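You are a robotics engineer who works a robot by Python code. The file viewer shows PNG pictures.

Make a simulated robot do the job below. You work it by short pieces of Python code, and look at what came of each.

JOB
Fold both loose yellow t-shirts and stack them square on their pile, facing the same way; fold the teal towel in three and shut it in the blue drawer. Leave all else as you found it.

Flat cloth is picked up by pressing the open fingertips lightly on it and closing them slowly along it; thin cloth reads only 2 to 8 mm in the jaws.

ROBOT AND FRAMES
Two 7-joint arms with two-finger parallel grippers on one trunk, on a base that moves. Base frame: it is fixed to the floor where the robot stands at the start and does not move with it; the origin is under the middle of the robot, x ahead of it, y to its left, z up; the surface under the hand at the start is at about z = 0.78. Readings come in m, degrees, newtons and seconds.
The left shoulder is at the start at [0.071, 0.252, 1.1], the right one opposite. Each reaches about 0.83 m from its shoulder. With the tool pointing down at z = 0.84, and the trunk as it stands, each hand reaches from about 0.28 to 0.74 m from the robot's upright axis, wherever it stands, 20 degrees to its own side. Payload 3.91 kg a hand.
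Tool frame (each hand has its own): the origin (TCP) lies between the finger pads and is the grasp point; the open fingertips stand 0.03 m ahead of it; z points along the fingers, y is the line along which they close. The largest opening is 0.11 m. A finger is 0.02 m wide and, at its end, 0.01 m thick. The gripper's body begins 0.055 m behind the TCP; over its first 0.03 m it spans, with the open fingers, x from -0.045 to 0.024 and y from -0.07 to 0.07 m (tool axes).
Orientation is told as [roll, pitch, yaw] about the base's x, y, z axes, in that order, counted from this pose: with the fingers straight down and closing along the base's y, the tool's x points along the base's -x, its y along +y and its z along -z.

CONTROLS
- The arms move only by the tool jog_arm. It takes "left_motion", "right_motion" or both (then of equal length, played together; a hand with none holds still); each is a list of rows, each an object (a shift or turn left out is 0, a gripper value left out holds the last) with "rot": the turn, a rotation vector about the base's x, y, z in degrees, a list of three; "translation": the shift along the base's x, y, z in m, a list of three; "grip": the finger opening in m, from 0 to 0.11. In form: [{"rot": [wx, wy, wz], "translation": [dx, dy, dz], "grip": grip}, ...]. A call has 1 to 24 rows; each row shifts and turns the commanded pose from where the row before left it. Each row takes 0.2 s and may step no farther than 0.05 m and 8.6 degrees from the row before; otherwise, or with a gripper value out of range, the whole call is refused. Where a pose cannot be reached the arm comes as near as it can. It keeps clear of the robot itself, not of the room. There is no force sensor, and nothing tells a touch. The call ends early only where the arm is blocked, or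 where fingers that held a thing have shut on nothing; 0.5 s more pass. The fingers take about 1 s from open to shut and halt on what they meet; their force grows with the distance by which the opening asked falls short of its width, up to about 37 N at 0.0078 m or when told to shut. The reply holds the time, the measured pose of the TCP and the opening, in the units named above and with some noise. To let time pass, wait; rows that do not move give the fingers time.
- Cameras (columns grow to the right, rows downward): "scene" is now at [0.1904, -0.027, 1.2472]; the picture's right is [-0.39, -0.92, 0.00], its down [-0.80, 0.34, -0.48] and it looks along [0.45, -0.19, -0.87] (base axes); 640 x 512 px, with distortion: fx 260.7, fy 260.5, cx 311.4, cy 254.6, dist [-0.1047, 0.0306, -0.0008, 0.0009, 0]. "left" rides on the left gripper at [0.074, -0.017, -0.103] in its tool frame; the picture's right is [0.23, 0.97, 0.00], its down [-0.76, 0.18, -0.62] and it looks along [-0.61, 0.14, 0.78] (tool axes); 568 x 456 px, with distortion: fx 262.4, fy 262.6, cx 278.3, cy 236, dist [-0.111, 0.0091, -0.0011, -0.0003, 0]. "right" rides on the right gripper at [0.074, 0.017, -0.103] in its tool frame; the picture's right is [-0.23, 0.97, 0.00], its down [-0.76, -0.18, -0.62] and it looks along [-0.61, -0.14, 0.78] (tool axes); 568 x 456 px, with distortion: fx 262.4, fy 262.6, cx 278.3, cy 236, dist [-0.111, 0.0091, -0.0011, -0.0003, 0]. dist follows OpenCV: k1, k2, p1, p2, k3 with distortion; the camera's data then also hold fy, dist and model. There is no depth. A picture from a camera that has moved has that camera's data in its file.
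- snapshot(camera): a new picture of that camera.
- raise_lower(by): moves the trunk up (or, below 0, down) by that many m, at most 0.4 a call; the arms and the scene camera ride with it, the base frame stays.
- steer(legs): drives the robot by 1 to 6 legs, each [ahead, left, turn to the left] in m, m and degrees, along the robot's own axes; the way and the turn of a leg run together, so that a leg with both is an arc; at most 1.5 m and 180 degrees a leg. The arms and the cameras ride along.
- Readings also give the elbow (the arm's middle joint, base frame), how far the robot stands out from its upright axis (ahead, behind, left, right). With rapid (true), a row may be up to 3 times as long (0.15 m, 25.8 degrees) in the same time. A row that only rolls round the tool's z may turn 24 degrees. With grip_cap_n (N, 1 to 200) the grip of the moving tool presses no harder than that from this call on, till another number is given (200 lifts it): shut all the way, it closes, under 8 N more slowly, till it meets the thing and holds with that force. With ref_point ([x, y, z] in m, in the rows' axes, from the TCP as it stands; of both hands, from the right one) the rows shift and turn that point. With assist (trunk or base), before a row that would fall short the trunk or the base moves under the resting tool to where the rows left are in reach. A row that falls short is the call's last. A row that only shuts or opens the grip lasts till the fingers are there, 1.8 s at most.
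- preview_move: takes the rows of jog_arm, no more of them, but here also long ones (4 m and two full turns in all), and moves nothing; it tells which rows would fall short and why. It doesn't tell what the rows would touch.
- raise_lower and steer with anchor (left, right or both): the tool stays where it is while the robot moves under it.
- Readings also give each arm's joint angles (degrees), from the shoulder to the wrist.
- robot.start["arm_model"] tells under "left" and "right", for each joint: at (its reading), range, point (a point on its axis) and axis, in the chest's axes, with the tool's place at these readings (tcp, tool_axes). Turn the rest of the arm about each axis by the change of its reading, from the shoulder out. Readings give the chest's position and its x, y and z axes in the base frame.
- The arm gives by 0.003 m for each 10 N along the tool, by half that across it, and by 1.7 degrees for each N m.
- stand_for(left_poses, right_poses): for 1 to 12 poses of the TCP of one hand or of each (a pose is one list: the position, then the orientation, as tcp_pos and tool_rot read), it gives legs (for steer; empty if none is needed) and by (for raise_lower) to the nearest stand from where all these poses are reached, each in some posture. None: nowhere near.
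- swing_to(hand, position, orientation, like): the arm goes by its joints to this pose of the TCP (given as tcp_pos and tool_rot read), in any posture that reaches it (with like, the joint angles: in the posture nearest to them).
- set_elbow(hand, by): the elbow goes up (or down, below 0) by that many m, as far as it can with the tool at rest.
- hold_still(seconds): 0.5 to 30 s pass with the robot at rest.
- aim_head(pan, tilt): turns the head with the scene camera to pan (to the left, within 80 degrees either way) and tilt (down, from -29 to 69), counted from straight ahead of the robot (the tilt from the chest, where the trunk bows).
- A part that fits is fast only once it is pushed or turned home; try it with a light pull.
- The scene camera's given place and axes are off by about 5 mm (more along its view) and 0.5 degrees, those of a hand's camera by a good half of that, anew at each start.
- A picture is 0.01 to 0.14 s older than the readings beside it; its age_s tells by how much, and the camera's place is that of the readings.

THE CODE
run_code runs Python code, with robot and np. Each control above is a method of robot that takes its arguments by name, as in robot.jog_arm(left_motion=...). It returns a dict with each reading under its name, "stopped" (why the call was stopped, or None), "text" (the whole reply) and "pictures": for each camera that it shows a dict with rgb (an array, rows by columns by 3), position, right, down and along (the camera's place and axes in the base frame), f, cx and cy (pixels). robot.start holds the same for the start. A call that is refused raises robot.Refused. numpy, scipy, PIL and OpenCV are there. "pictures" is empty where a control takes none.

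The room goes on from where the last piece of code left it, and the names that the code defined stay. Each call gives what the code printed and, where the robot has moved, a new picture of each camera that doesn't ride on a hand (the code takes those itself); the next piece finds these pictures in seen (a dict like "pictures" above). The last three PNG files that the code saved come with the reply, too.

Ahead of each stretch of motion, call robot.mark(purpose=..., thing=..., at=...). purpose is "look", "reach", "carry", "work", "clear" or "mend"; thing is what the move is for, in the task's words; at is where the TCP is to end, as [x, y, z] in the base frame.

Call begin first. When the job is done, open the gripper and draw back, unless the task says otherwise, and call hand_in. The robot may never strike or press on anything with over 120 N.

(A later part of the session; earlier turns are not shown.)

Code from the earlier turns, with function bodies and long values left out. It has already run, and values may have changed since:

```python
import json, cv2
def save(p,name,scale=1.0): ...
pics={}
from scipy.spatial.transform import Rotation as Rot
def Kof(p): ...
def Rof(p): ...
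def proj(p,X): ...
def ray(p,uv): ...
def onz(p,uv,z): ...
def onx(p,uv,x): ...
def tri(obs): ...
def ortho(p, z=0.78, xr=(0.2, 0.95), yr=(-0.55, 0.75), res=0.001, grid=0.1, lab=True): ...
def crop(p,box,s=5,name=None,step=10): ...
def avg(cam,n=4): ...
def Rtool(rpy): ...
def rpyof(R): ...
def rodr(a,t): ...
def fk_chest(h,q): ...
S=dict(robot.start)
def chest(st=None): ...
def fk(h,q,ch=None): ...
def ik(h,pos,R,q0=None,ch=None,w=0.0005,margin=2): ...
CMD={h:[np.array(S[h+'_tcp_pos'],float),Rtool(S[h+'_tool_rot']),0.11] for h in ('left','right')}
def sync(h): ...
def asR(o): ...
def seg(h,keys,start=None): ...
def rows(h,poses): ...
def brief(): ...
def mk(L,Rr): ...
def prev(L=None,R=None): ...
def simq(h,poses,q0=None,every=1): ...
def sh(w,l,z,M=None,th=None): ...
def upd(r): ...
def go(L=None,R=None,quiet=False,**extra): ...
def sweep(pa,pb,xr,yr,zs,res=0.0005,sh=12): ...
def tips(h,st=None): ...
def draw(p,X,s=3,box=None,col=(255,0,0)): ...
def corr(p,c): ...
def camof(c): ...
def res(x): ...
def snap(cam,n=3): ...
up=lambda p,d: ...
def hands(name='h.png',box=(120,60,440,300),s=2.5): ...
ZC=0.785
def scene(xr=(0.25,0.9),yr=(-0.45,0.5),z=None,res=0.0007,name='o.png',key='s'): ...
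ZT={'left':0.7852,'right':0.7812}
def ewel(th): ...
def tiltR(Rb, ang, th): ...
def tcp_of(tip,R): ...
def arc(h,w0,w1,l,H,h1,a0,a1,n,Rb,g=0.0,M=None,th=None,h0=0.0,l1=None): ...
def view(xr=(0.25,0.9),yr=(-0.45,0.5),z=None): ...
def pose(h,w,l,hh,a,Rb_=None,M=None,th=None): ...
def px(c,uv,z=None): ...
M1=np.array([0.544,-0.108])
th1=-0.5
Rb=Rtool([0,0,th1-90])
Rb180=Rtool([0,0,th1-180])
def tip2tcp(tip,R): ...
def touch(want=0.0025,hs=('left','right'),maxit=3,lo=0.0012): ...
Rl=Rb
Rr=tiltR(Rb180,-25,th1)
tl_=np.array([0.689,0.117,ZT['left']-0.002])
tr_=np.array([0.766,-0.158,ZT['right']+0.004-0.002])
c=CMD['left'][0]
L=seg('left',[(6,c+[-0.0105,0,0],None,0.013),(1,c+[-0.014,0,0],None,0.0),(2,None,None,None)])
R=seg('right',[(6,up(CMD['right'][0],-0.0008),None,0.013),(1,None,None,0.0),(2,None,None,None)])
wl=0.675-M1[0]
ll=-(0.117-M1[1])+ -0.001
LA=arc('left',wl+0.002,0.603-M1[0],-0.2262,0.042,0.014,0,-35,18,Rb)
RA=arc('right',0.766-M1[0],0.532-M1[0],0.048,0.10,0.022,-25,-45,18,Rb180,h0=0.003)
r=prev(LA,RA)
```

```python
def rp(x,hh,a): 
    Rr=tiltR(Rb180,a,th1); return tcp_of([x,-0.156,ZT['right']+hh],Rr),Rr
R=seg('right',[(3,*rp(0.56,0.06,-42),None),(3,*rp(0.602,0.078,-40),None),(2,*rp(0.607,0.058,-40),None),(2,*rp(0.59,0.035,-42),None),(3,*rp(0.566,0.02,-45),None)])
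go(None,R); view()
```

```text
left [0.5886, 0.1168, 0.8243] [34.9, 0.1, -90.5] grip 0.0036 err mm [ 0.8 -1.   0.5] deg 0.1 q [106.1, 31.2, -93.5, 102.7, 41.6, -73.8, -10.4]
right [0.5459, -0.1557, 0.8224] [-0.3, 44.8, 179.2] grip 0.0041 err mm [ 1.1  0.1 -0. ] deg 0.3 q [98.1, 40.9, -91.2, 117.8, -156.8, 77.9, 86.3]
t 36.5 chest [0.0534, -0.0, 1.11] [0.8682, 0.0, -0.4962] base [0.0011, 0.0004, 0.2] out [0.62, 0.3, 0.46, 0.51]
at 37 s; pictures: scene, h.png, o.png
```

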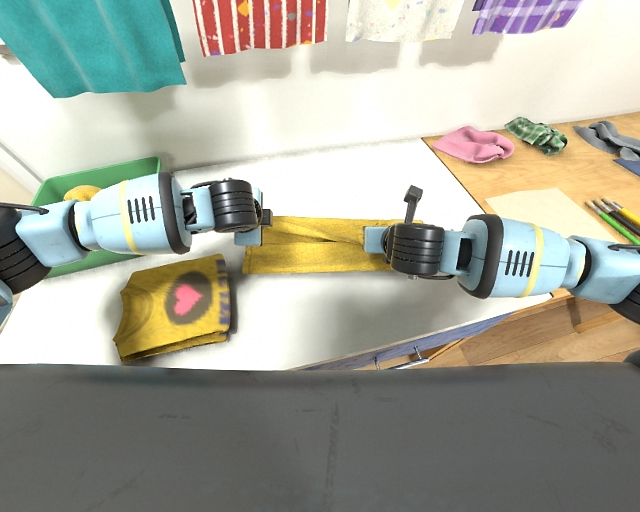

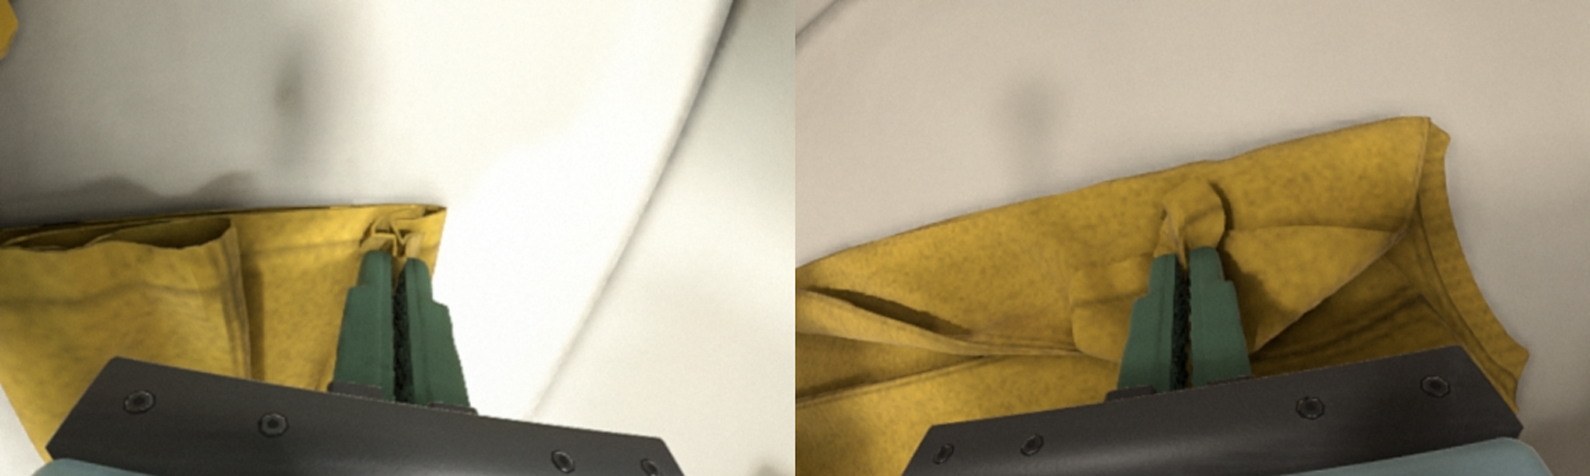

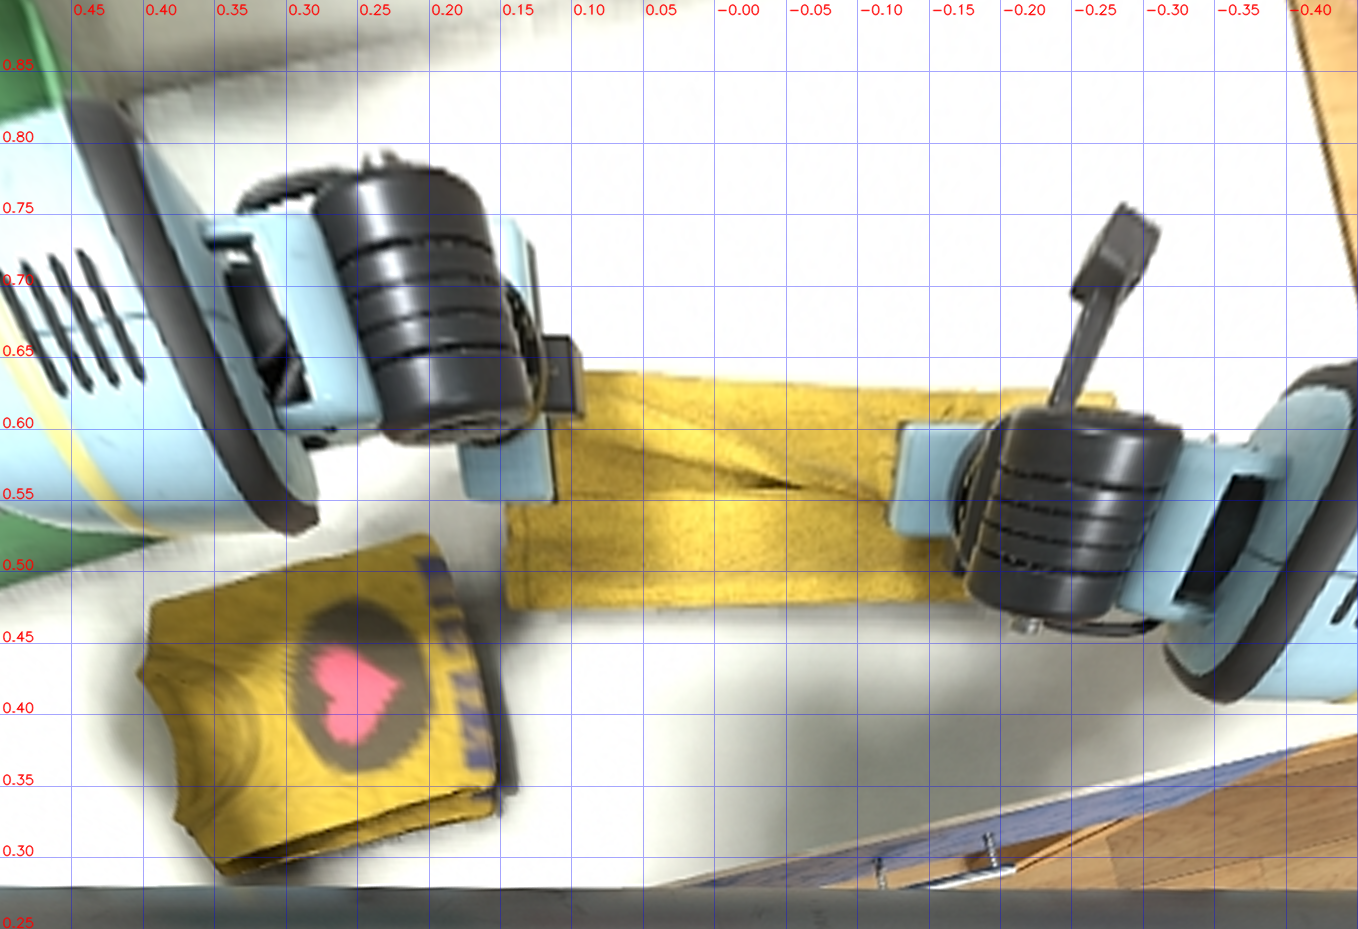

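```python
robot.mark(purpose="clear",thing="far flap of the yellow t-shirt",at=[0.57,0.117,0.89])
def lp(x,hh,a):
    Rl=tiltR(Rb,a,th1); return tcp_of([x,0.1175,ZT['left']+hh],Rl),Rl
L=seg('left',[(3,None,None,None),(3,*lp(0.596,0.016,-20),0.024),(3,*lp(0.572,0.02,-8),None),(4,*lp(0.565,0.085,0),0.034)])
R=seg('right',[(3,*rp(0.538,0.019,-45),None),(3,*rp(0.536,0.019,-45),0.03),(3,*rp(0.512,0.035,-40),None),(4,*rp(0.51,0.09,-20),0.034)])
go(L,R); view()
```

```text
left [0.5659, 0.1166, 0.9007] [-0.2, -0.2, -90.6] grip 0.0348 err mm [ 0.9 -0.9  0.5] deg 0.3 q [114.4, 25.0, -83.7, 84.6, 85.1, -93.5, -31.4]
right [0.5012, -0.1556, 0.8993] [-0.3, 19.9, 179.5] grip 0.0334 err mm [ 1.5  0.3 -0.1] deg 0.3 q [107.9, 40.8, -80.2, 118.6, -116.2, 91.1, 75.9]
t 39.7 chest [0.0534, -0.0, 1.1101] [0.8683, 0.0, -0.4961] base [0.0011, 0.0004, 0.2] out [0.62, 0.3, 0.44, 0.52]
at 40 s; pictures: scene, h.png, o.png
```

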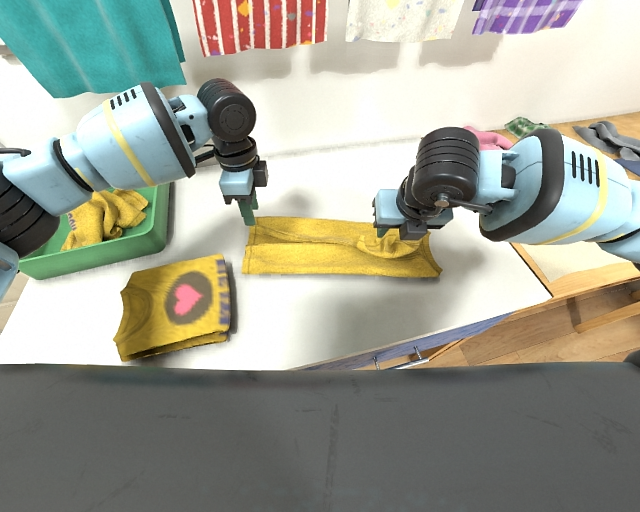

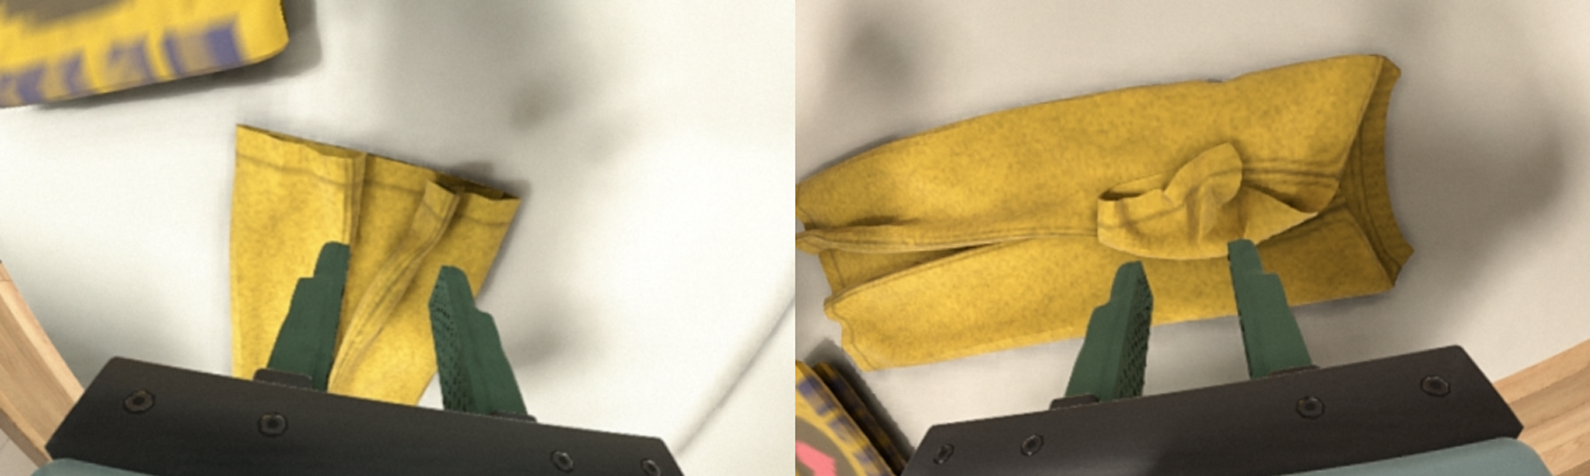

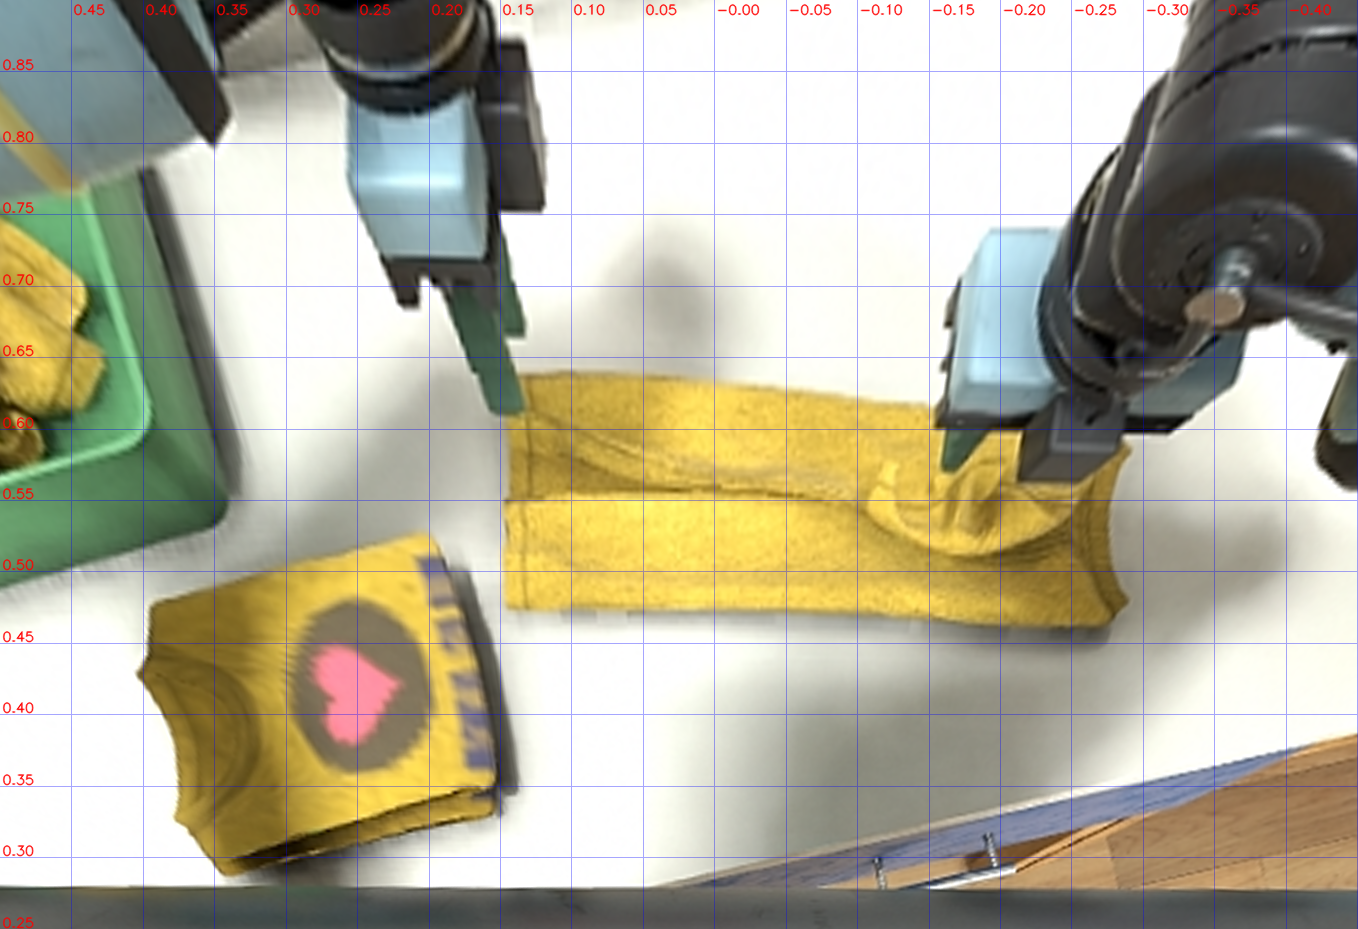

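```python
def sweep2(pa,pb,xr,yr,zs,res=0.001,sh=10,ch=0):
    for z in zs:
        A=ortho(pa,z,xr,yr,res,grid=0).astype(np.float32);B=ortho(pb,z,xr,yr,res,grid=0).astype(np.float32)
        f=lambda I:(I[...,2]+8)/(I[...,0]+I[...,1]+16)
        A=cv2.GaussianBlur(f(A),(0,0),1.5);B=cv2.GaussianBlur(f(B),(0,0),1.5)
        m=cv2.matchTemplate(A,B[sh:-sh,sh:-sh],cv2.TM_CCOEFF_NORMED);_,mx,_,loc=cv2.minMaxLoc(m)
        print('z %.3f ncc %.2f shift mm (x,y)'%(z,mx),-(loc[1]-sh)*res*1000,-(loc[0]-sh)*res*1000)
sweep2(pics['l1c'],pics['l0c'],(0.40,0.49),(0.17,0.25),np.arange(0.80,0.835,0.005))
print()
sweep2(pics['l1c'],pics['pile1'],(0.36,0.48),(0.165,0.245),np.arange(0.80,0.835,0.005))
z=0.818
ims=[ortho(pics[k],z,(0.27,0.57),(0.12,0.44),0.0006,0.05) for k in ('l1c','l0c','pile1')]
save(np.hstack(ims),'o.png')
crop(pics['pile1'],(100,240,250,370),7,'c1.png')
```

```text
z 0.800 ncc 0.56 shift mm (x,y) 10.0 -10.0
z 0.805 ncc 0.78 shift mm (x,y) 1.0 -10.0
z 0.810 ncc 0.92 shift mm (x,y) 0.0 -10.0
z 0.815 ncc 0.91 shift mm (x,y) 0.0 -7.0
z 0.820 ncc 0.85 shift mm (x,y) 1.0 -2.0
z 0.825 ncc 0.77 shift mm (x,y) 2.0 3.0
z 0.830 ncc 0.73 shift mm (x,y) 2.0 7.0

z 0.800 ncc 0.89 shift mm (x,y) -2.0 -7.0
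z 0.805 ncc 0.91 shift mm (x,y) -1.0 -5.0
z 0.810 ncc 0.92 shift mm (x,y) 0.0 -4.0
z 0.815 ncc 0.92 shift mm (x,y) 1.0 -2.0
z 0.820 ncc 0.91 shift mm (x,y) 3.0 0.0
z 0.825 ncc 0.89 shift mm (x,y) 5.0 2.0
z 0.830 ncc 0.87 shift mm (x,y) 7.0 4.0
at 40 s; pictures: o.png, c1.png
```

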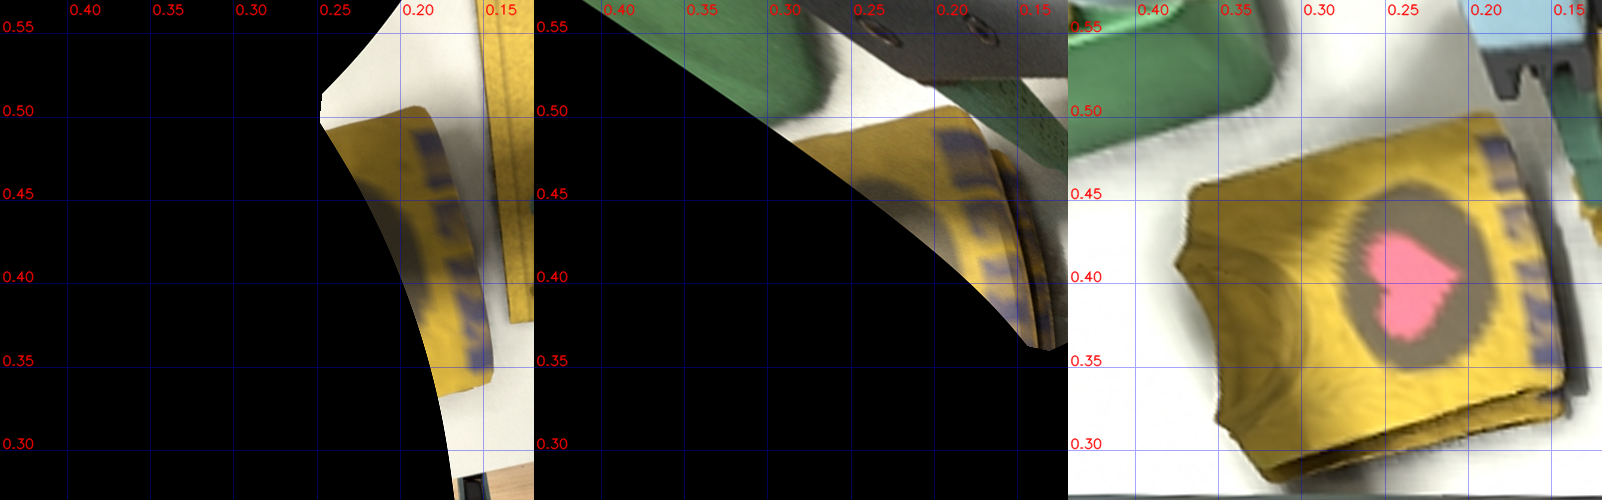

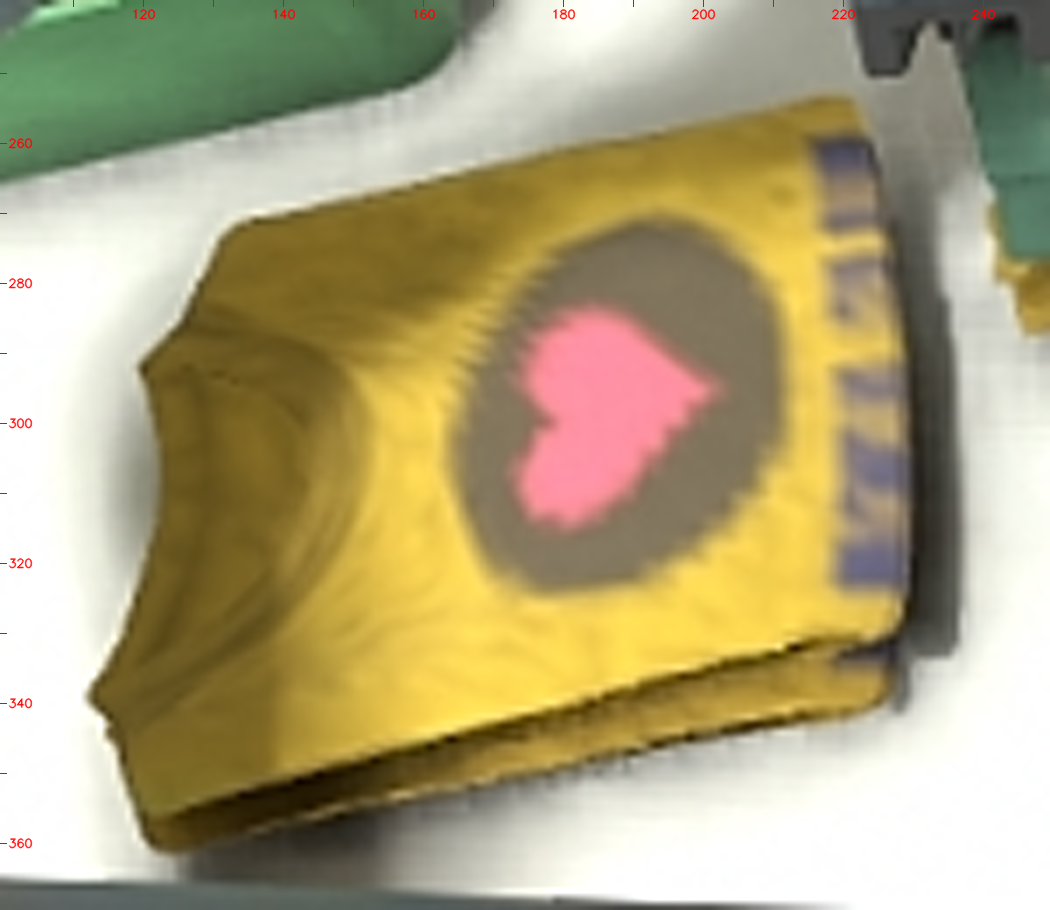

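```python
for c,uv in (('r1c',(114,75)),('r1c',(30,100)),('r1c',(150,65)),('l1c',(25,30)),('l1c',(40,165)),('l1c',(70,165))):
    print(c,uv,[onz(pics[c],uv,z)[0].round(2).tolist() for z in (0.7,0.5,0.3,0.1)])
save(np.hstack([pics['l1c']['rgb'],pics['r1c']['rgb']]),'h.png',1.4)
# reach of two hands, one behind the other, in robot axes
def tool(yaw,lean_u=0,lean_v=0):
    # lean_u>0: wrist ahead of the tip ; lean_v>0: wrist left of the tip
    return Rot.from_rotvec([-np.radians(lean_v),0,0]).as_matrix()@Rot.from_rotvec([0,np.radians(lean_u),0]).as_matrix()@Rtool([0,0,yaw])
for name,h,u,yaw,lu in (('near','left',0.385,0,-10),('far','right',0.51,180,0),('near','right',0.385,0,-10),('far','left',0.51,180,0)):
    for v in (-0.2,-0.1,0,0.1,0.2):
        Rr=tool(yaw,lu); q0=np.array(S[h+'_joint angles']); q0[6]={('left',0):70,('left',180):-110,('right',0):-110,('right',180):70}[(h,yaw)]
        q,e,a=ik(h,tcp_of([u,v,0.79],Rr),Rr,q0); print(name,h,v,q.round(0),round(e,3),fk(h,q)[2][3].round(2))
```

```text
r1c (114, 75) [[0.24, -0.11, 0.7], [0.13, -0.11, 0.5], [0.01, -0.12, 0.3], [-0.1, -0.12, 0.1]]
r1c (30, 100) [[0.15, -0.11, 0.7], [-0.05, -0.11, 0.5], [-0.24, -0.12, 0.3], [-0.43, -0.12, 0.1]]
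r1c (150, 65) [[0.28, -0.11, 0.7], [0.19, -0.11, 0.5], [0.11, -0.11, 0.3], [0.02, -0.11, 0.1]]
l1c (25, 30) [[0.18, 0.13, 0.7], [0.0, 0.1, 0.5], [-0.17, 0.06, 0.3], [-0.34, 0.03, 0.1]]
l1c (40, 165) [[0.18, 0.0, 0.7], [0.01, -0.14, 0.5], [-0.16, -0.28, 0.3], [-0.33, -0.43, 0.1]]
l1c (70, 165) [[0.22, 0.01, 0.7], [0.08, -0.12, 0.5], [-0.07, -0.26, 0.3], [-0.21, -0.39, 0.1]]
near left -0.2 [106. -20. -95.  77.  68. -89.  99.] 0.0 [0.36 0.11 1.03]
near left -0.1 [105.  -3. -93. 100.  65. -92. 103.] 0.0 [0.39 0.21 1.01]
near left 0 [104.  14. -92. 117.  63. -94. 102.] 0.0 [0.39 0.31 1.01]
near left 0.1 [103.  33. -92. 129.  62. -92.  96.] 0.0 [0.35 0.41 1.01]
near left 0.2 [102.  53. -91. 136.  62. -86.  84.] 0.0 [0.28 0.5  1.03]
far right -0.2 [ 101.   41.  -81.  102. -104.   90.   59.] 0.0 [ 0.33 -0.45  1.02]
far right -0.1 [ 102.   27.  -81.   96. -106.   92.   68.] 0.0 [ 0.37 -0.37  1.01]
far right 0 [ 102.   11.  -82.   85. -108.   93.   72.] 0.0 [ 0.39 -0.28  1.  ]
far right 0.1 [ 103.   -7.  -82.   66. -110.   92.   71.] 0.0 [ 0.38 -0.18  1.01]
far right 0.2 [ 108.  -21.  -90.   49. -102.   82.   70.] 0.016 [ 0.36 -0.1   1.04]
near right -0.2 [  97.   53.  -85.  136. -119.   89.  -98.] 0.0 [ 0.28 -0.5   1.02]
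near right -0.1 [  97.   33.  -86.  129. -120.   96.  -86.] 0.0 [ 0.34 -0.41  0.99]
near right 0 [  98.   14.  -87.  117. -120.   99.  -81.] 0.0 [ 0.38 -0.31  0.98]
near right 0.1 [  98.   -3.  -88.  100. -121.   99.  -80.] 0.0 [ 0.38 -0.21  0.98]
near right 0.2 [  99.  -20.  -88.   77. -121.   95.  -84.] 0.0 [ 0.35 -0.11  0.99]
far left -0.2 [ 108.  -21.  -90.   49.   78.  -82. -110.] 0.016 [0.36 0.1  1.04]
far left -0.1 [ 108.   -7.  -90.   66.   79.  -87. -107.] 0.0 [0.39 0.18 1.03]
far left 0 [ 108.   11.  -89.   84.   78.  -87. -106.] 0.0 [0.4  0.29 1.03]
far left 0.1 [ 107.   27.  -89.   96.   78.  -87. -111.] 0.0 [0.37 0.38 1.03]
far left 0.2 [ 107.   42.  -88.  102.   79.  -85. -120.] 0.0 [0.33 0.45 1.04]
at 40 s; pictures: h.png
```

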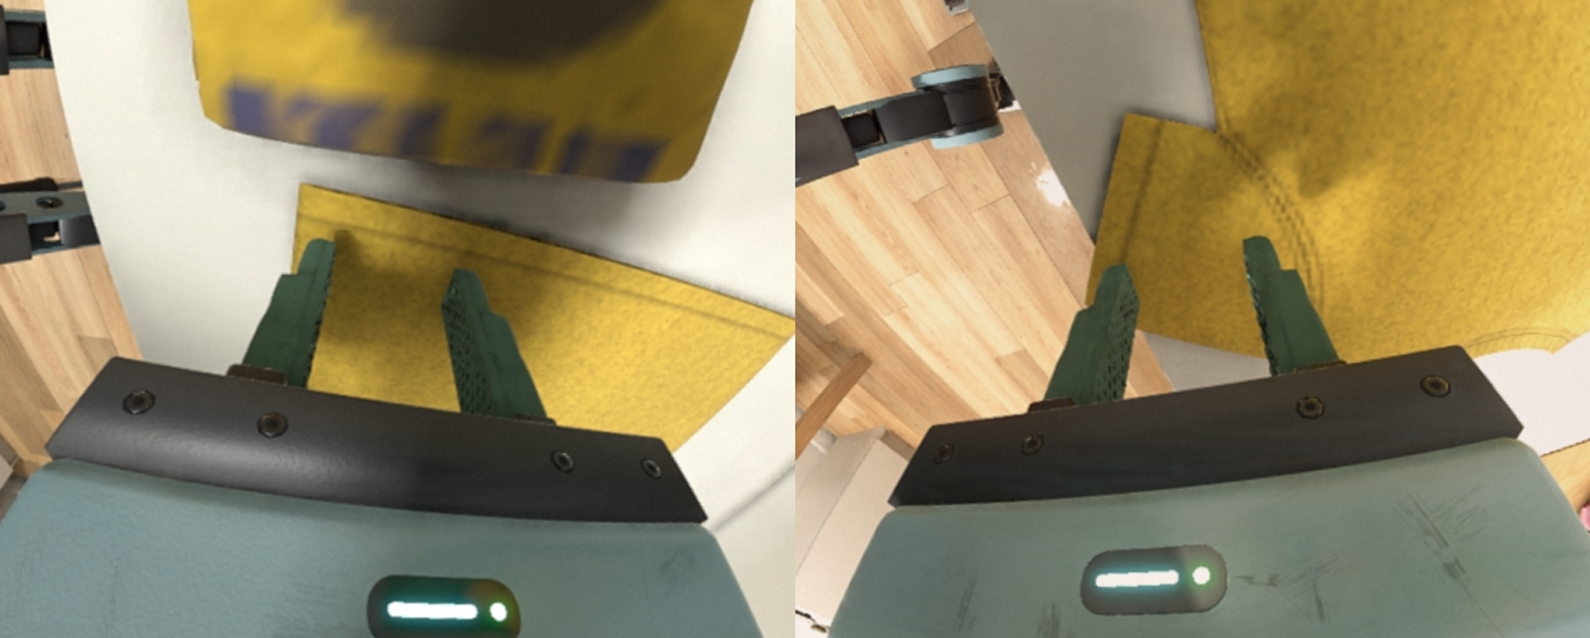

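```python
def longrows(h,poses):
    return rows(h,poses)
def pv(Lp,Rp):
    r=robot.preview_move(left_motion=rows('left',Lp),right_motion=rows('right',Rp)); return r['text']
def P(u,v,z,Rr,g=0.03): return (tcp_of([u,v,z],Rr),Rr,g)
for lu in (-10,-20,-30):
  for v in (-0.15,-0.1,-0.05,0.0,0.1,0.16):
    Rl=tool(0,lu);Rr=tool(-180,0)
    Lp=[P(0.40,0.15,0.86,Rl),P(0.39,v,0.80,Rl)];Rp=[P(0.52,-0.2,0.86,Rr),P(0.51,v,0.80,Rr)]
    print(lu,v,pv(Lp,Rp)[:230])
for lu in (-10,-20,-30):
    Rl=tool(-14,lu);Rr=tool(-194,0)
    print('hem',lu,pv([P(0.50,0.15,0.86,Rl),P(0.508,0.0,0.785,Rl)],[P(0.6,-0.15,0.86,Rr),P(0.633,-0.034,0.785,Rr)])[:230])
```

```text
-10 -0.15 every row is in reach
-10 -0.1 every row is in reach
-10 -0.05 every row is in reach
-10 0.0 every row is in reach
-10 0.1 every row is in reach
-10 0.16 right hand would fall short: row 2 (row 2: the arm would meet the robot's body; short by 0.009 m and 0.0 degrees; no clear posture reaches the last pose from here; it does with the base 0.1 m ahead and 0.0 to the left; it does wit
-20 -0.15 every row is in reach
-20 -0.1 every row is in reach
-20 -0.05 every row is in reach
-20 0.0 every row is in reach
-20 0.1 every row is in reach
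-20 0.16 right hand would fall short: row 2 (row 2: the arm would meet the robot's body; short by 0.009 m and 0.0 degrees; no clear posture reaches the last pose from here; it does with the base 0.1 m ahead and 0.0 to the left; it does wit
-30 -0.15 left hand would fall short: row 1 (row 1: joint 4 at its end (1 is at the shoulder); short by 0.008 m and 3.0 degrees; another posture of the arm reaches the last pose; with assist the robot looks for a place from which the rows a
-30 -0.1 left hand would fall short: row 1 (row 1: joint 4 at its end (1 is at the shoulder); short by 0.008 m and 3.0 degrees; another posture of the arm reaches the last pose; with assist the robot looks for a place from which the rows a
-30 -0.05 left hand would fall short: row 1 (row 1: joint 4 at its end (1 is at the shoulder); short by 0.008 m and 3.0 degrees; another posture of the arm reaches the last pose; with assist the robot looks for a place from which the rows a
-30 0.0 left hand would fall short: row 1 (row 1: joint 4 at its end (1 is at the shoulder); short by 0.008 m and 3.0 degrees; another posture of the arm reaches the last pose; with assist the robot looks for a place from which the rows a
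-30 0.1 left hand would fall short: row 1, 2 (row 1: joint 4 at its end (1 is at the shoulder); short by 0.008 m and 3.0 degrees; another posture of the arm reaches the last pose; with assist the robot looks for a place from which the row
-30 0.16 left hand would fall short: row 1, 2 (row 1: joint 4 at its end (1 is at the shoulder); short by 0.008 m and 3.0 degrees; the last pose is in reach with the trunk moved by 0.05 m; with assist the robot looks for a place from which
hem -10 every row is in reach
hem -20 every row is in reach
hem -30 every row is in reach
at 40 s; pictures: scene
```

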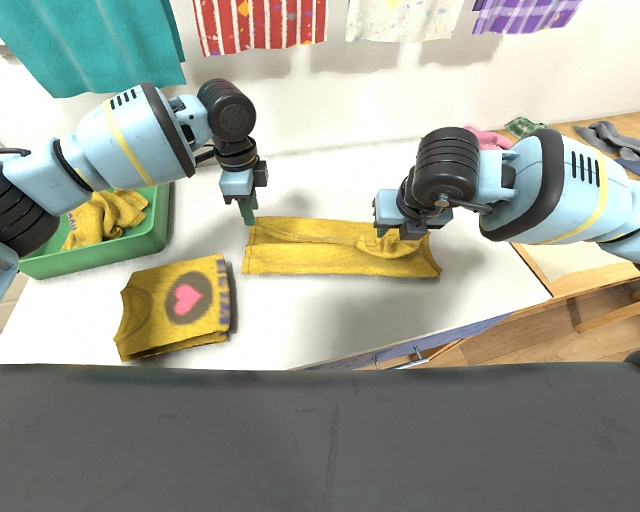

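```python
Rl=tool(0,0);Rr=tool(-180,0)
print(pv([P(0.45,0.15,0.86,Rl),P(0.47,0.0,0.80,Rl)],[P(0.52,-0.2,0.86,Rr),P(0.49,0.0,0.80,Rr)]))
def spheres(h,q,ch=None):
    p,R,pts=fk(h,q,ch); sho,el,wr=pts[1],pts[3],pts[5]; o=[]
    for t in np.linspace(0.2,1,6): o.append((*(sho+(el-sho)*t),0.058))
    f0=pts[4]
    o.append((*f0,0.05))
    for t,r in ((0.2,0.048),(0.4,0.058),(0.6,0.062),(0.8,0.04)): o.append((*(f0+(wr-f0)*t),r))
    ax=np.cross(wr-f0,R[:,2]); ax/=np.linalg.norm(ax)+1e-9
    for s_ in (-0.018,0.018): o.append((*(wr+ax*s_),0.043))
    o.append((*(p-0.14*R[:,2]),0.04))
    for y in (-0.045,0,0.045):
        for z in (-0.072,-0.10): o.append((*(p+R@np.array([-0.008,y,z])),0.036))
    o.append((*(p+R@np.array([0.078,0.017*(1 if h=='right' else -1),-0.108])),0.022))
    for z in (-0.03,0,0.018): o.append((*(p+R@np.array([0,0,z])),0.016))
    return np.array(o)
def clear(ql,qr,ch=None):
    A=spheres('left',ql,ch);B=spheres('right',qr,ch)
    D=np.linalg.norm(A[:,None,:3]-B[None,:,:3],axis=2)-A[:,None,3]-B[None,:,3]
    i,j=np.unravel_index(D.argmin(),D.shape); return round(D.min(),3),int(i),int(j)
def two(pl,Rl,pr,Rr,ql=None,qr=None,ch=None):
    ql,el,_=ik('left',pl,Rl,ql,ch);qr,er,_=ik('right',pr,Rr,qr,ch)
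    return ql,qr,round(el,3),round(er,3),clear(ql,qr,ch)
ql0=np.array(S['left_joint angles']);ql0[6]=70;qr0=np.array(S['right_joint angles'])
for lu,lf in ((-10,0),(-20,0),(-15,10),(-20,10)):
    for v in (-0.15,-0.1,-0.05,0,0.1):
        Rl=tool(0,lu);Rr=tool(180,lf)
        o=two(tcp_of([0.39,v,0.8],Rl),Rl,tcp_of([0.505,v,0.8],Rr),Rr,ql0,qr0);print(lu,lf,v,o[2:],o[0][3].round(),o[1][3].round())
for lu in (-10,-20,-30):
    Rl=Rot.from_euler('z',-14,degrees=True).as_matrix()@tool(0,lu);Rr=tool(-194,0)
    print('hem',lu,two(tcp_of([0.508,0,0.785],Rl),Rl,tcp_of([0.633,-0.034,0.785],Rr),Rr,ql0,qr0)[2:])
```

```text
left hand would fall short: row 2 (row 2: the arm would meet the other arm; short by 0.023 m and 0.0 degrees; another posture of the arm reaches the last pose; with assist the robot looks for a place from which the rows are in reach)
right hand would fall short: row 2 (row 2: the arm would meet the other arm; short by 0.033 m and 0.0 degrees; another posture of the arm reaches the last pose; with assist the robot looks for a place from which the rows are in reach)
-10 0 -0.15 (np.float64(0.0), np.float64(0.0), (np.float64(0.019), 12, 9)) 89.0 101.0
-10 0 -0.1 (np.float64(0.0), np.float64(0.0), (np.float64(0.024), 12, 9)) 100.0 98.0
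-10 0 -0.05 (np.float64(0.0), np.float64(0.0), (np.float64(0.028), 12, 9)) 109.0 93.0
-10 0 0 (np.float64(0.0), np.float64(0.0), (np.float64(0.031), 12, 9)) 117.0 86.0
-10 0 0.1 (np.float64(0.0), np.float64(0.0), (np.float64(0.031), 12, 9)) 129.0 68.0
-20 0 -0.15 (np.float64(0.0), np.float64(0.0), (np.float64(0.051), 12, 9)) 94.0 101.0
-20 0 -0.1 (np.float64(0.0), np.float64(0.0), (np.float64(0.057), 12, 9)) 105.0 98.0
-20 0 -0.05 (np.float64(0.0), np.float64(0.0), (np.float64(0.058), 9, 12)) 114.0 93.0
-20 0 0 (np.float64(0.0), np.float64(0.0), (np.float64(0.059), 9, 12)) 122.0 86.0
-20 0 0.1 (np.float64(0.0), np.float64(0.0), (np.float64(0.062), 15, 9)) 135.0 68.0
-15 10 -0.15 (np.float64(0.0), np.float64(0.0), (np.float64(0.059), 12, 9)) 92.0 91.0
-15 10 -0.1 (np.float64(0.0), np.float64(0.0), (np.float64(0.064), 12, 9)) 103.0 88.0
-15 10 -0.05 (np.float64(0.0), np.float64(0.0), (np.float64(0.068), 12, 9)) 112.0 83.0
-15 10 0 (np.float64(0.0), np.float64(0.0), (np.float64(0.069), 12, 9)) 120.0 76.0
-15 10 0.1 (np.float64(0.0), np.float64(0.0), (np.float64(0.067), 12, 9)) 132.0 55.0
-20 10 -0.15 (np.float64(0.0), np.float64(0.0), (np.float64(0.071), 15, 8)) 94.0 91.0
-20 10 -0.1 (np.float64(0.0), np.float64(0.0), (np.float64(0.076), 15, 8)) 105.0 88.0
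-20 10 -0.05 (np.float64(0.0), np.float64(0.0), (np.float64(0.08), 15, 8)) 114.0 83.0
-20 10 0 (np.float64(0.0), np.float64(0.0), (np.float64(0.08), 18, 14)) 122.0 76.0
-20 10 0.1 (np.float64(0.0), np.float64(0.0), (np.float64(0.079), 15, 8)) 135.0 55.0
hem -10 (np.float64(0.0), np.float64(0.0), (np.float64(0.03), 12, 9))
hem -20 (np.float64(0.0), np.float64(0.0), (np.float64(0.06), 12, 9))
hem -30 (np.float64(0.0), np.float64(0.0), (np.float64(0.081), 15, 8))
at 40 s; pictures: scene
```

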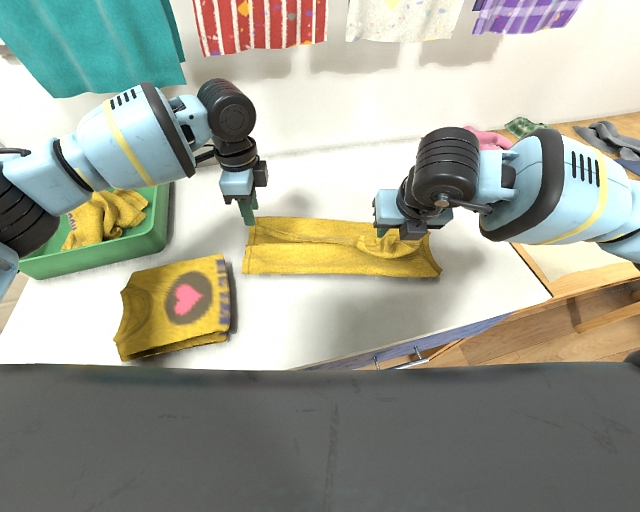

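```python
TH=14.2
def Rz(a): return Rot.from_euler('z',a,degrees=True).as_matrix()
def T(u,v,z): return Rz(TH)@np.array([u,v,z],float)
def toT(p): return Rz(-TH)@np.array(p,float)
def pxT(c,uv,z=None): return toT(onz(pics[c],uv,z or ZC)[0]).round(4)
print('hem near',px('l',(237/1.4,124/1.4),0.788),'hem far',px('l',(521/1.4,198/1.4),0.788))
pics['strip_l']=pics['l'];pics['strip_r']=pics['r']
b1=np.array([-0.014,0.121,0]);h1=14.0
def pre(p): return Rz(-h1)@(np.array(p)-b1)+np.array([0.0011,0.0004,0])
Rl=Rz(-2)@tool(0,-12); Rr=tool(-182,0)
tl_=np.array([0.492,0.124,0.845]);tr_=np.array([0.62,0.118,0.845])
Rl0=Rz(-h1)@Rl;Rr0=Rz(-h1)@Rr
L=seg('left',[(5,[0.52,0.03,0.89],Rz(-60)@tool(0,-4),None),(6,tcp_of(pre(tl_),Rl0),Rl0,0.036)])
R=seg('right',[(6,[0.60,-0.175,0.89],Rz(-190)@tool(0,4),None),(5,tcp_of(pre(tr_),Rr0),Rr0,0.036)])
r=prev(L,R)
def maxstep(h,P_):
    rr=rows(h,P_); return max(np.linalg.norm(x['translation']) for x in rr).round(3),max(np.linalg.norm(x['rot']) for x in rr).round(1)
print(maxstep('left',L),maxstep('right',R))
def syncall():
    for h in ('left','right'): sync(h)
def drive(legs,**kw):
    b0=np.array(S['robot x, y, heading']); r=robot.steer(legs=legs,**kw); upd(r)
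    if r['stopped']: print('STOPPED',r['stopped'])
    syncall(); brief(); return r
if 'every row' in r['text']:
    robot.mark(purpose="reach",thing="hem corners of the side-folded yellow t-shirt",at=list(tl_))
    go(L,R); drive([[0.0,0.121,14.0]]); view((0.2,0.85),(-0.35,0.6))
```

```text
hem near [0.4766 0.1435 0.788 ] hem far [0.6393 0.1381 0.788 ]
preview: every row is in reach
(np.float64(0.025), np.float64(7.4)) (np.float64(0.017), np.float64(3.1))
left [0.4883, -0.1182, 0.8746] [0.2, -11.7, -15.8] grip 0.0348 err mm [ 1.5 -0.8  0.3] deg 0.4 q [110.7, -4.7, -86.1, 81.2, 69.2, -89.2, 69.3]
right [0.6164, -0.1551, 0.8749] [0.0, 0.0, 164.0] grip 0.0365 err mm [ 0.9  0.8 -0.1] deg 0.0 q [109.8, 23.5, -78.6, 71.4, -101.1, 93.9, 62.6]
t 42.5 chest [0.0538, 0.0002, 1.1088] [0.8675, 0.0, -0.4975] base [0.0011, 0.0004, 0.2] out [0.71, 0.3, 0.31, 0.44]
left [0.4878, 0.1242, 0.8745] [0.1, -12.1, -2.0] grip 0.0348 err mm [0. 0. 0.] deg 0.0 q [110.7, -4.5, -86.2, 81.7, 68.9, -89.0, 69.4]
right [0.6211, 0.1191, 0.8752] [0.0, 0.1, 178.0] grip 0.0365 err mm [0. 0. 0.] deg 0.0 q [109.8, 23.6, -78.6, 71.5, -101.1, 93.9, 62.6]
t 44.5 chest [0.0374, 0.1342, 1.1092] [0.8418, 0.2094, -0.4975] base [-0.0173, 0.1225, 14.0] out [0.71, 0.3, 0.31, 0.44]
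at 45 s; pictures: scene, h.png, o.png
```

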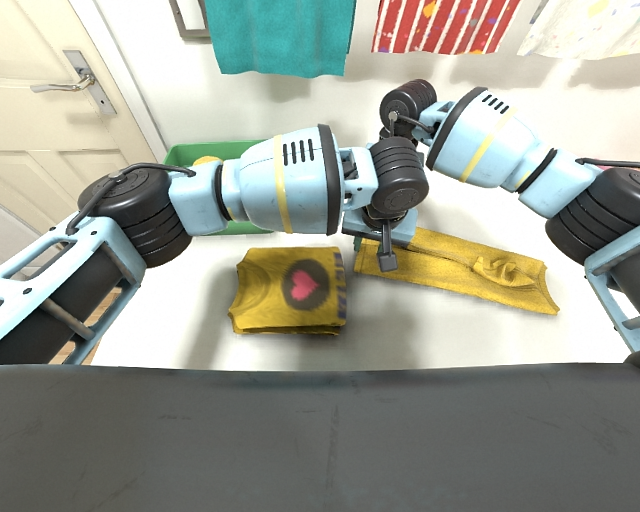

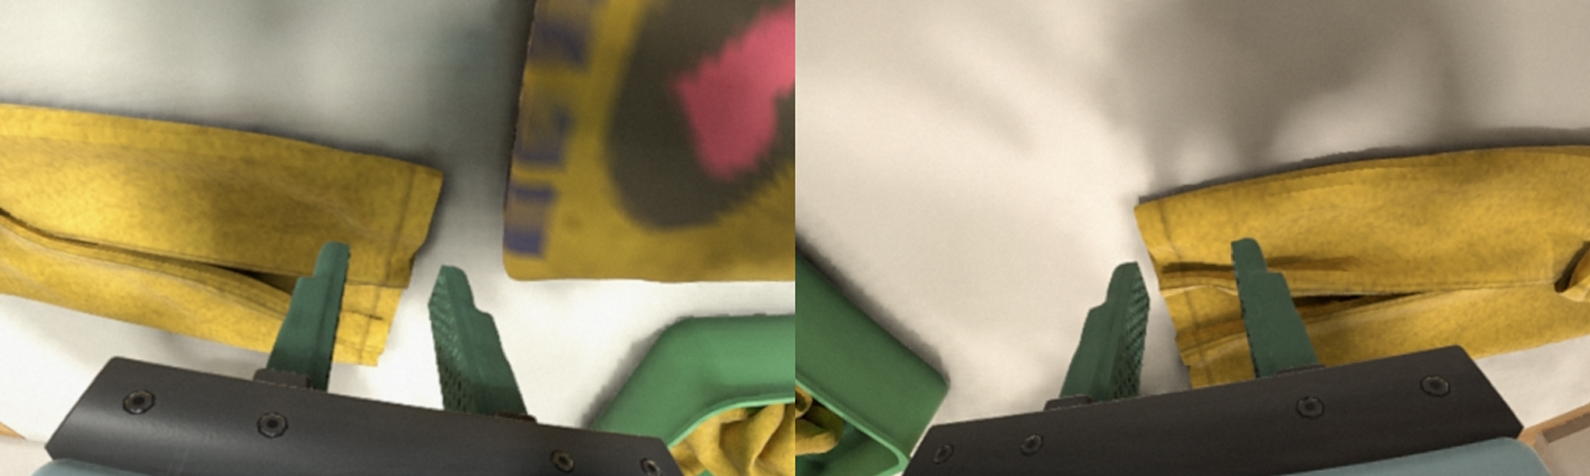

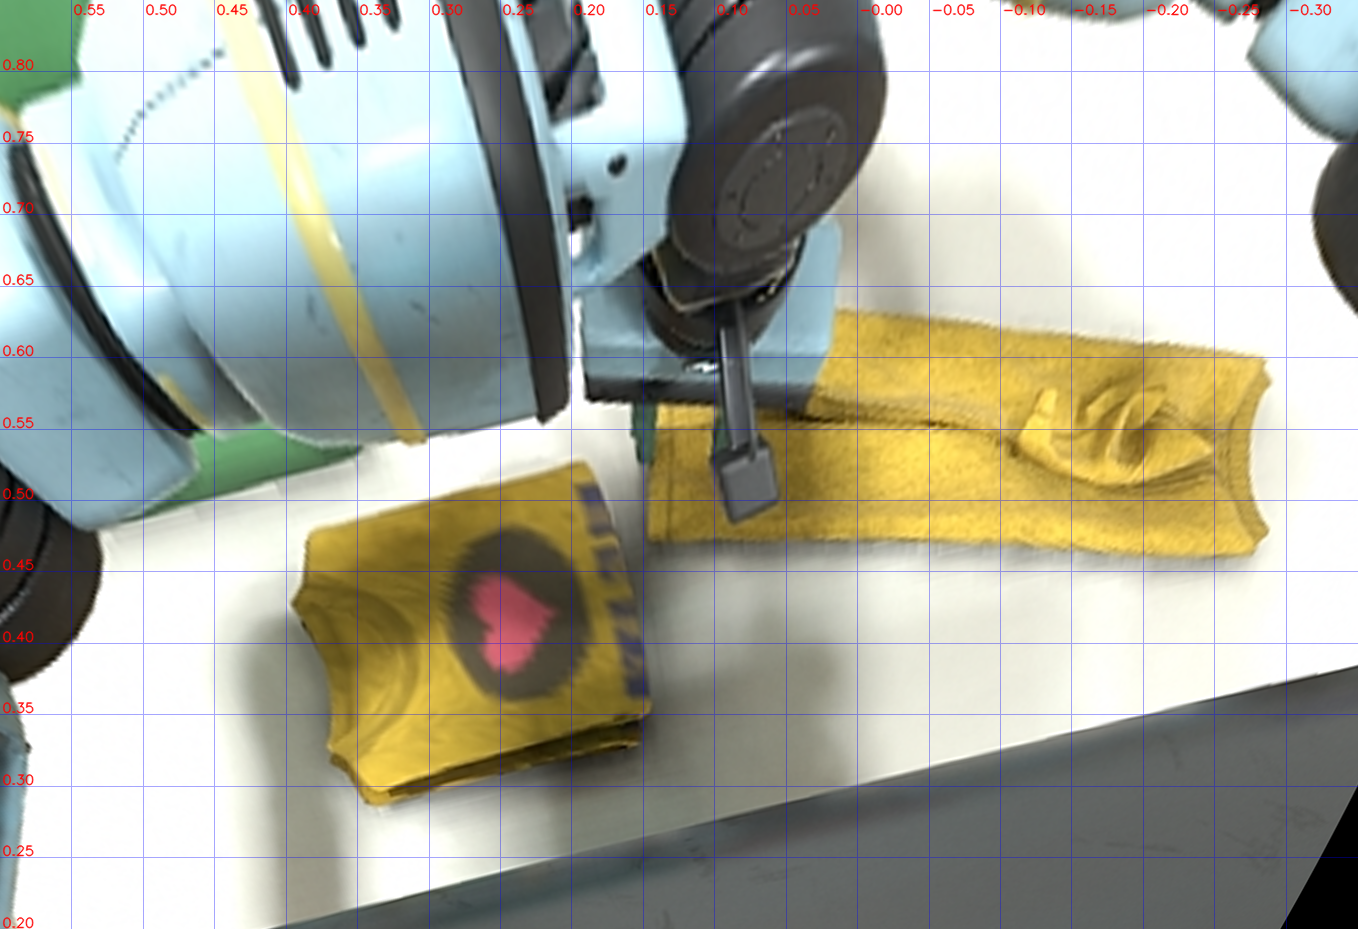

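```python
pics['hem_l']=pics['l'];pics['hem_r']=pics['r'];pics['pile2']=pics['s']
print(px('l',(444/1.4,173/1.4),0.789),px('l',(377/1.4,365/1.4),0.789),px('r',((1134-795)/1.4,207/1.4),0.785))
print(tri([(pics['l'],(444/1.4,173/1.4)),(pics['strip_l'],(237/1.4,124/1.4))]))
print(tri([(pics['r'],((1134-795)/1.4,207/1.4)),(pics['strip_l'],(521/1.4,198/1.4))]))
sweep2(pics['l'],pics['pile2'],(0.41,0.49),(0.18,0.28),np.arange(0.805,0.835,0.005))
a=ortho(pics['l'],0.789,(0.42,0.70),(0.0,0.28),0.0004,0.02);b=ortho(pics['r'],0.785,(0.42,0.70),(0.0,0.28),0.0004,0.02)
save(np.hstack([a,b]),'o.png',1.1)
```

```text
[0.4742 0.1435 0.789 ] [0.6403 0.1387 0.789 ] [0.6322 0.1442 0.785 ]
(array([0.4757466 , 0.14360334, 0.78616105]), [array([-0.8,  0.2]), array([-0.3, -0.8])])
(array([0.63570138, 0.14088216, 0.79737718]), [array([0.8, 0.2]), array([ 0.6, -0.5])])
z 0.805 ncc 0.99 shift mm (x,y) 1.0 6.0
z 0.810 ncc 0.99 shift mm (x,y) 2.0 3.0
z 0.815 ncc 0.99 shift mm (x,y) 3.0 0.0
z 0.820 ncc 0.99 shift mm (x,y) 3.0 -3.0
z 0.825 ncc 0.98 shift mm (x,y) 4.0 -6.0
z 0.830 ncc 0.98 shift mm (x,y) 4.0 -9.000000000000002
at 45 s; pictures: o.png
```

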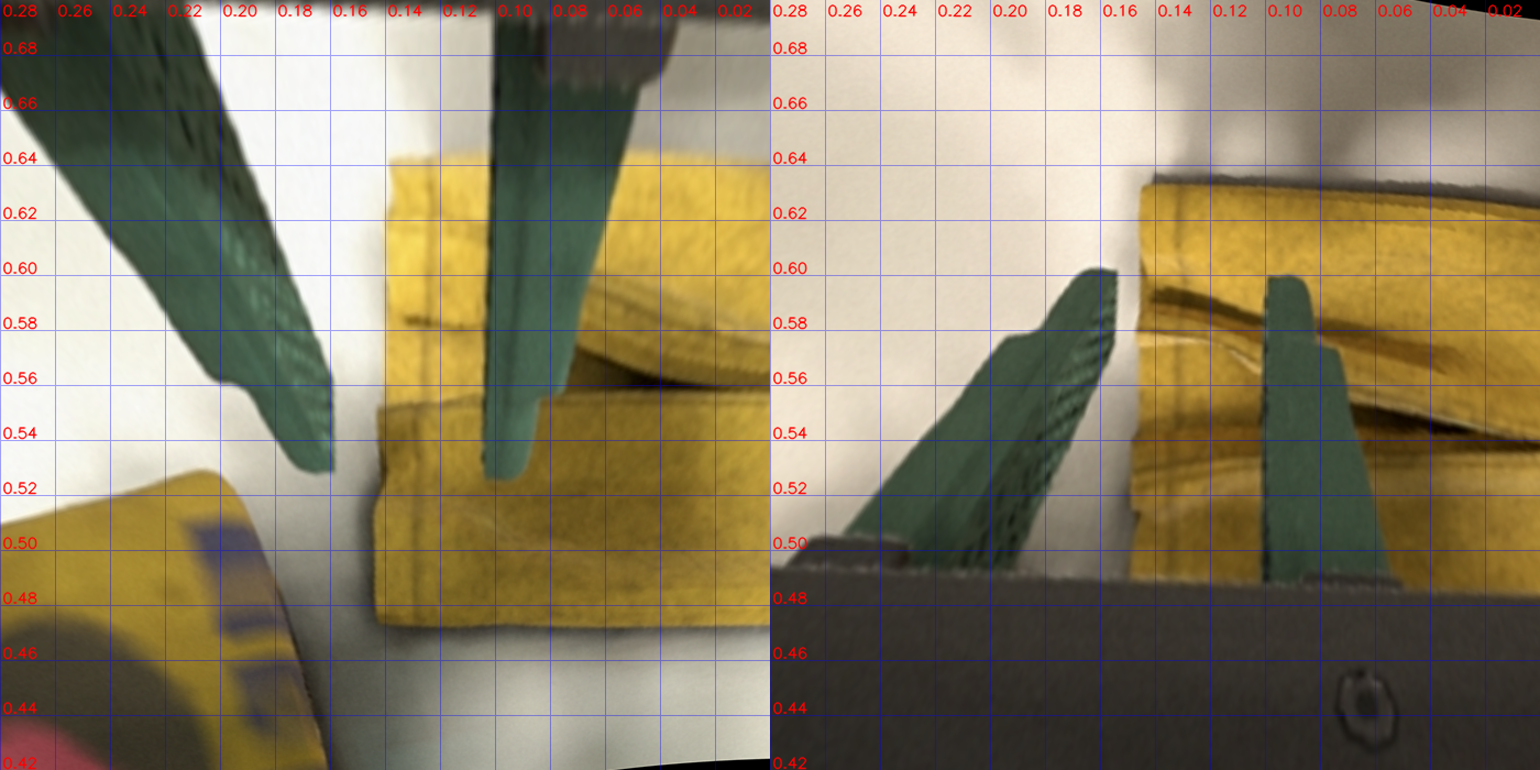

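```python
tl_=np.array([0.493,0.119,0.7858]);tr_=np.array([0.617,0.119,0.7795])
Rl=Rz(-1)@tool(0,-12); Rr=tool(-181,0)
def down(h,tip,Rr,g=None,n=3): return seg(h,[(n,tcp_of(up(tip,0.014),Rr),Rr,g),(1,tcp_of(up(tip,0.006),Rr),None,None),(2,tcp_of(tip,Rr),None,None)])
go(down('left',tl_,Rl),down('right',tr_,Rr),quiet=True); touch()
def pinch(shift_l=(0,0,0),shift_r=(0,0,0),hs=('left','right'),n=6):
    mv={}
    for h,s_ in (('left',shift_l),('right',shift_r)):
        if h in hs:
            c=CMD[h][0]; s_=np.array(s_,float)+[0,0,-0.0006]; g=CMD[h][2]; f=(g-0.014)/(g-0.004)
            mv[h]=seg(h,[(n,c+s_*f,None,0.014),(1,c+s_,None,0.0),(2,None,None,None)])
    return go(mv.get('left'),mv.get('right'))
robot.mark(purpose="carry",thing="hem of the yellow t-shirt onto the pile",at=list(T(0.385,0.235,0.85)))
pinch(); hands()
```

```text
left [0.4868, 0.1191, 0.8183] [-0.1, -12.1, -0.9] grip 0.0348 err mm [ 0.  -0.   3.2] deg 0.2 q [105.2, -5.5, -89.5, 78.8, 64.0, -84.7, 70.1]
right [0.6168, 0.1195, 0.8118] [-0.1, 0.1, 179.0] grip 0.0336 err mm [-0.2  0.5  2.3] deg 0.1 q [104.4, 23.1, -80.6, 70.0, -104.4, 88.0, 61.1]
t 46.5 chest [0.0368, 0.1341, 1.1089] [0.8421, 0.2096, -0.4969] base [-0.0173, 0.1227, 14.0] out [0.71, 0.3, 0.31, 0.43]
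left [0.4866, 0.1184, 0.8181] [-0.1, -12.3, -1.2] grip 0.0022 err mm [-0.2 -0.7  3.6] deg 0.4 q [105.1, -5.6, -89.4, 78.7, 63.8, -84.6, 69.8]
right [0.6169, 0.119, 0.8115] [-0.3, 0.2, 179.1] grip 0.0022 err mm [-0.1  0.   2.6] deg 0.4 q [104.3, 23.2, -80.6, 70.2, -104.5, 87.8, 60.9]
t 49.6 chest [0.0366, 0.1339, 1.1089] [0.8422, 0.2096, -0.4967] base [-0.0173, 0.1227, 14.0] out [0.71, 0.3, 0.31, 0.43]
at 50 s; pictures: scene, h.png
```

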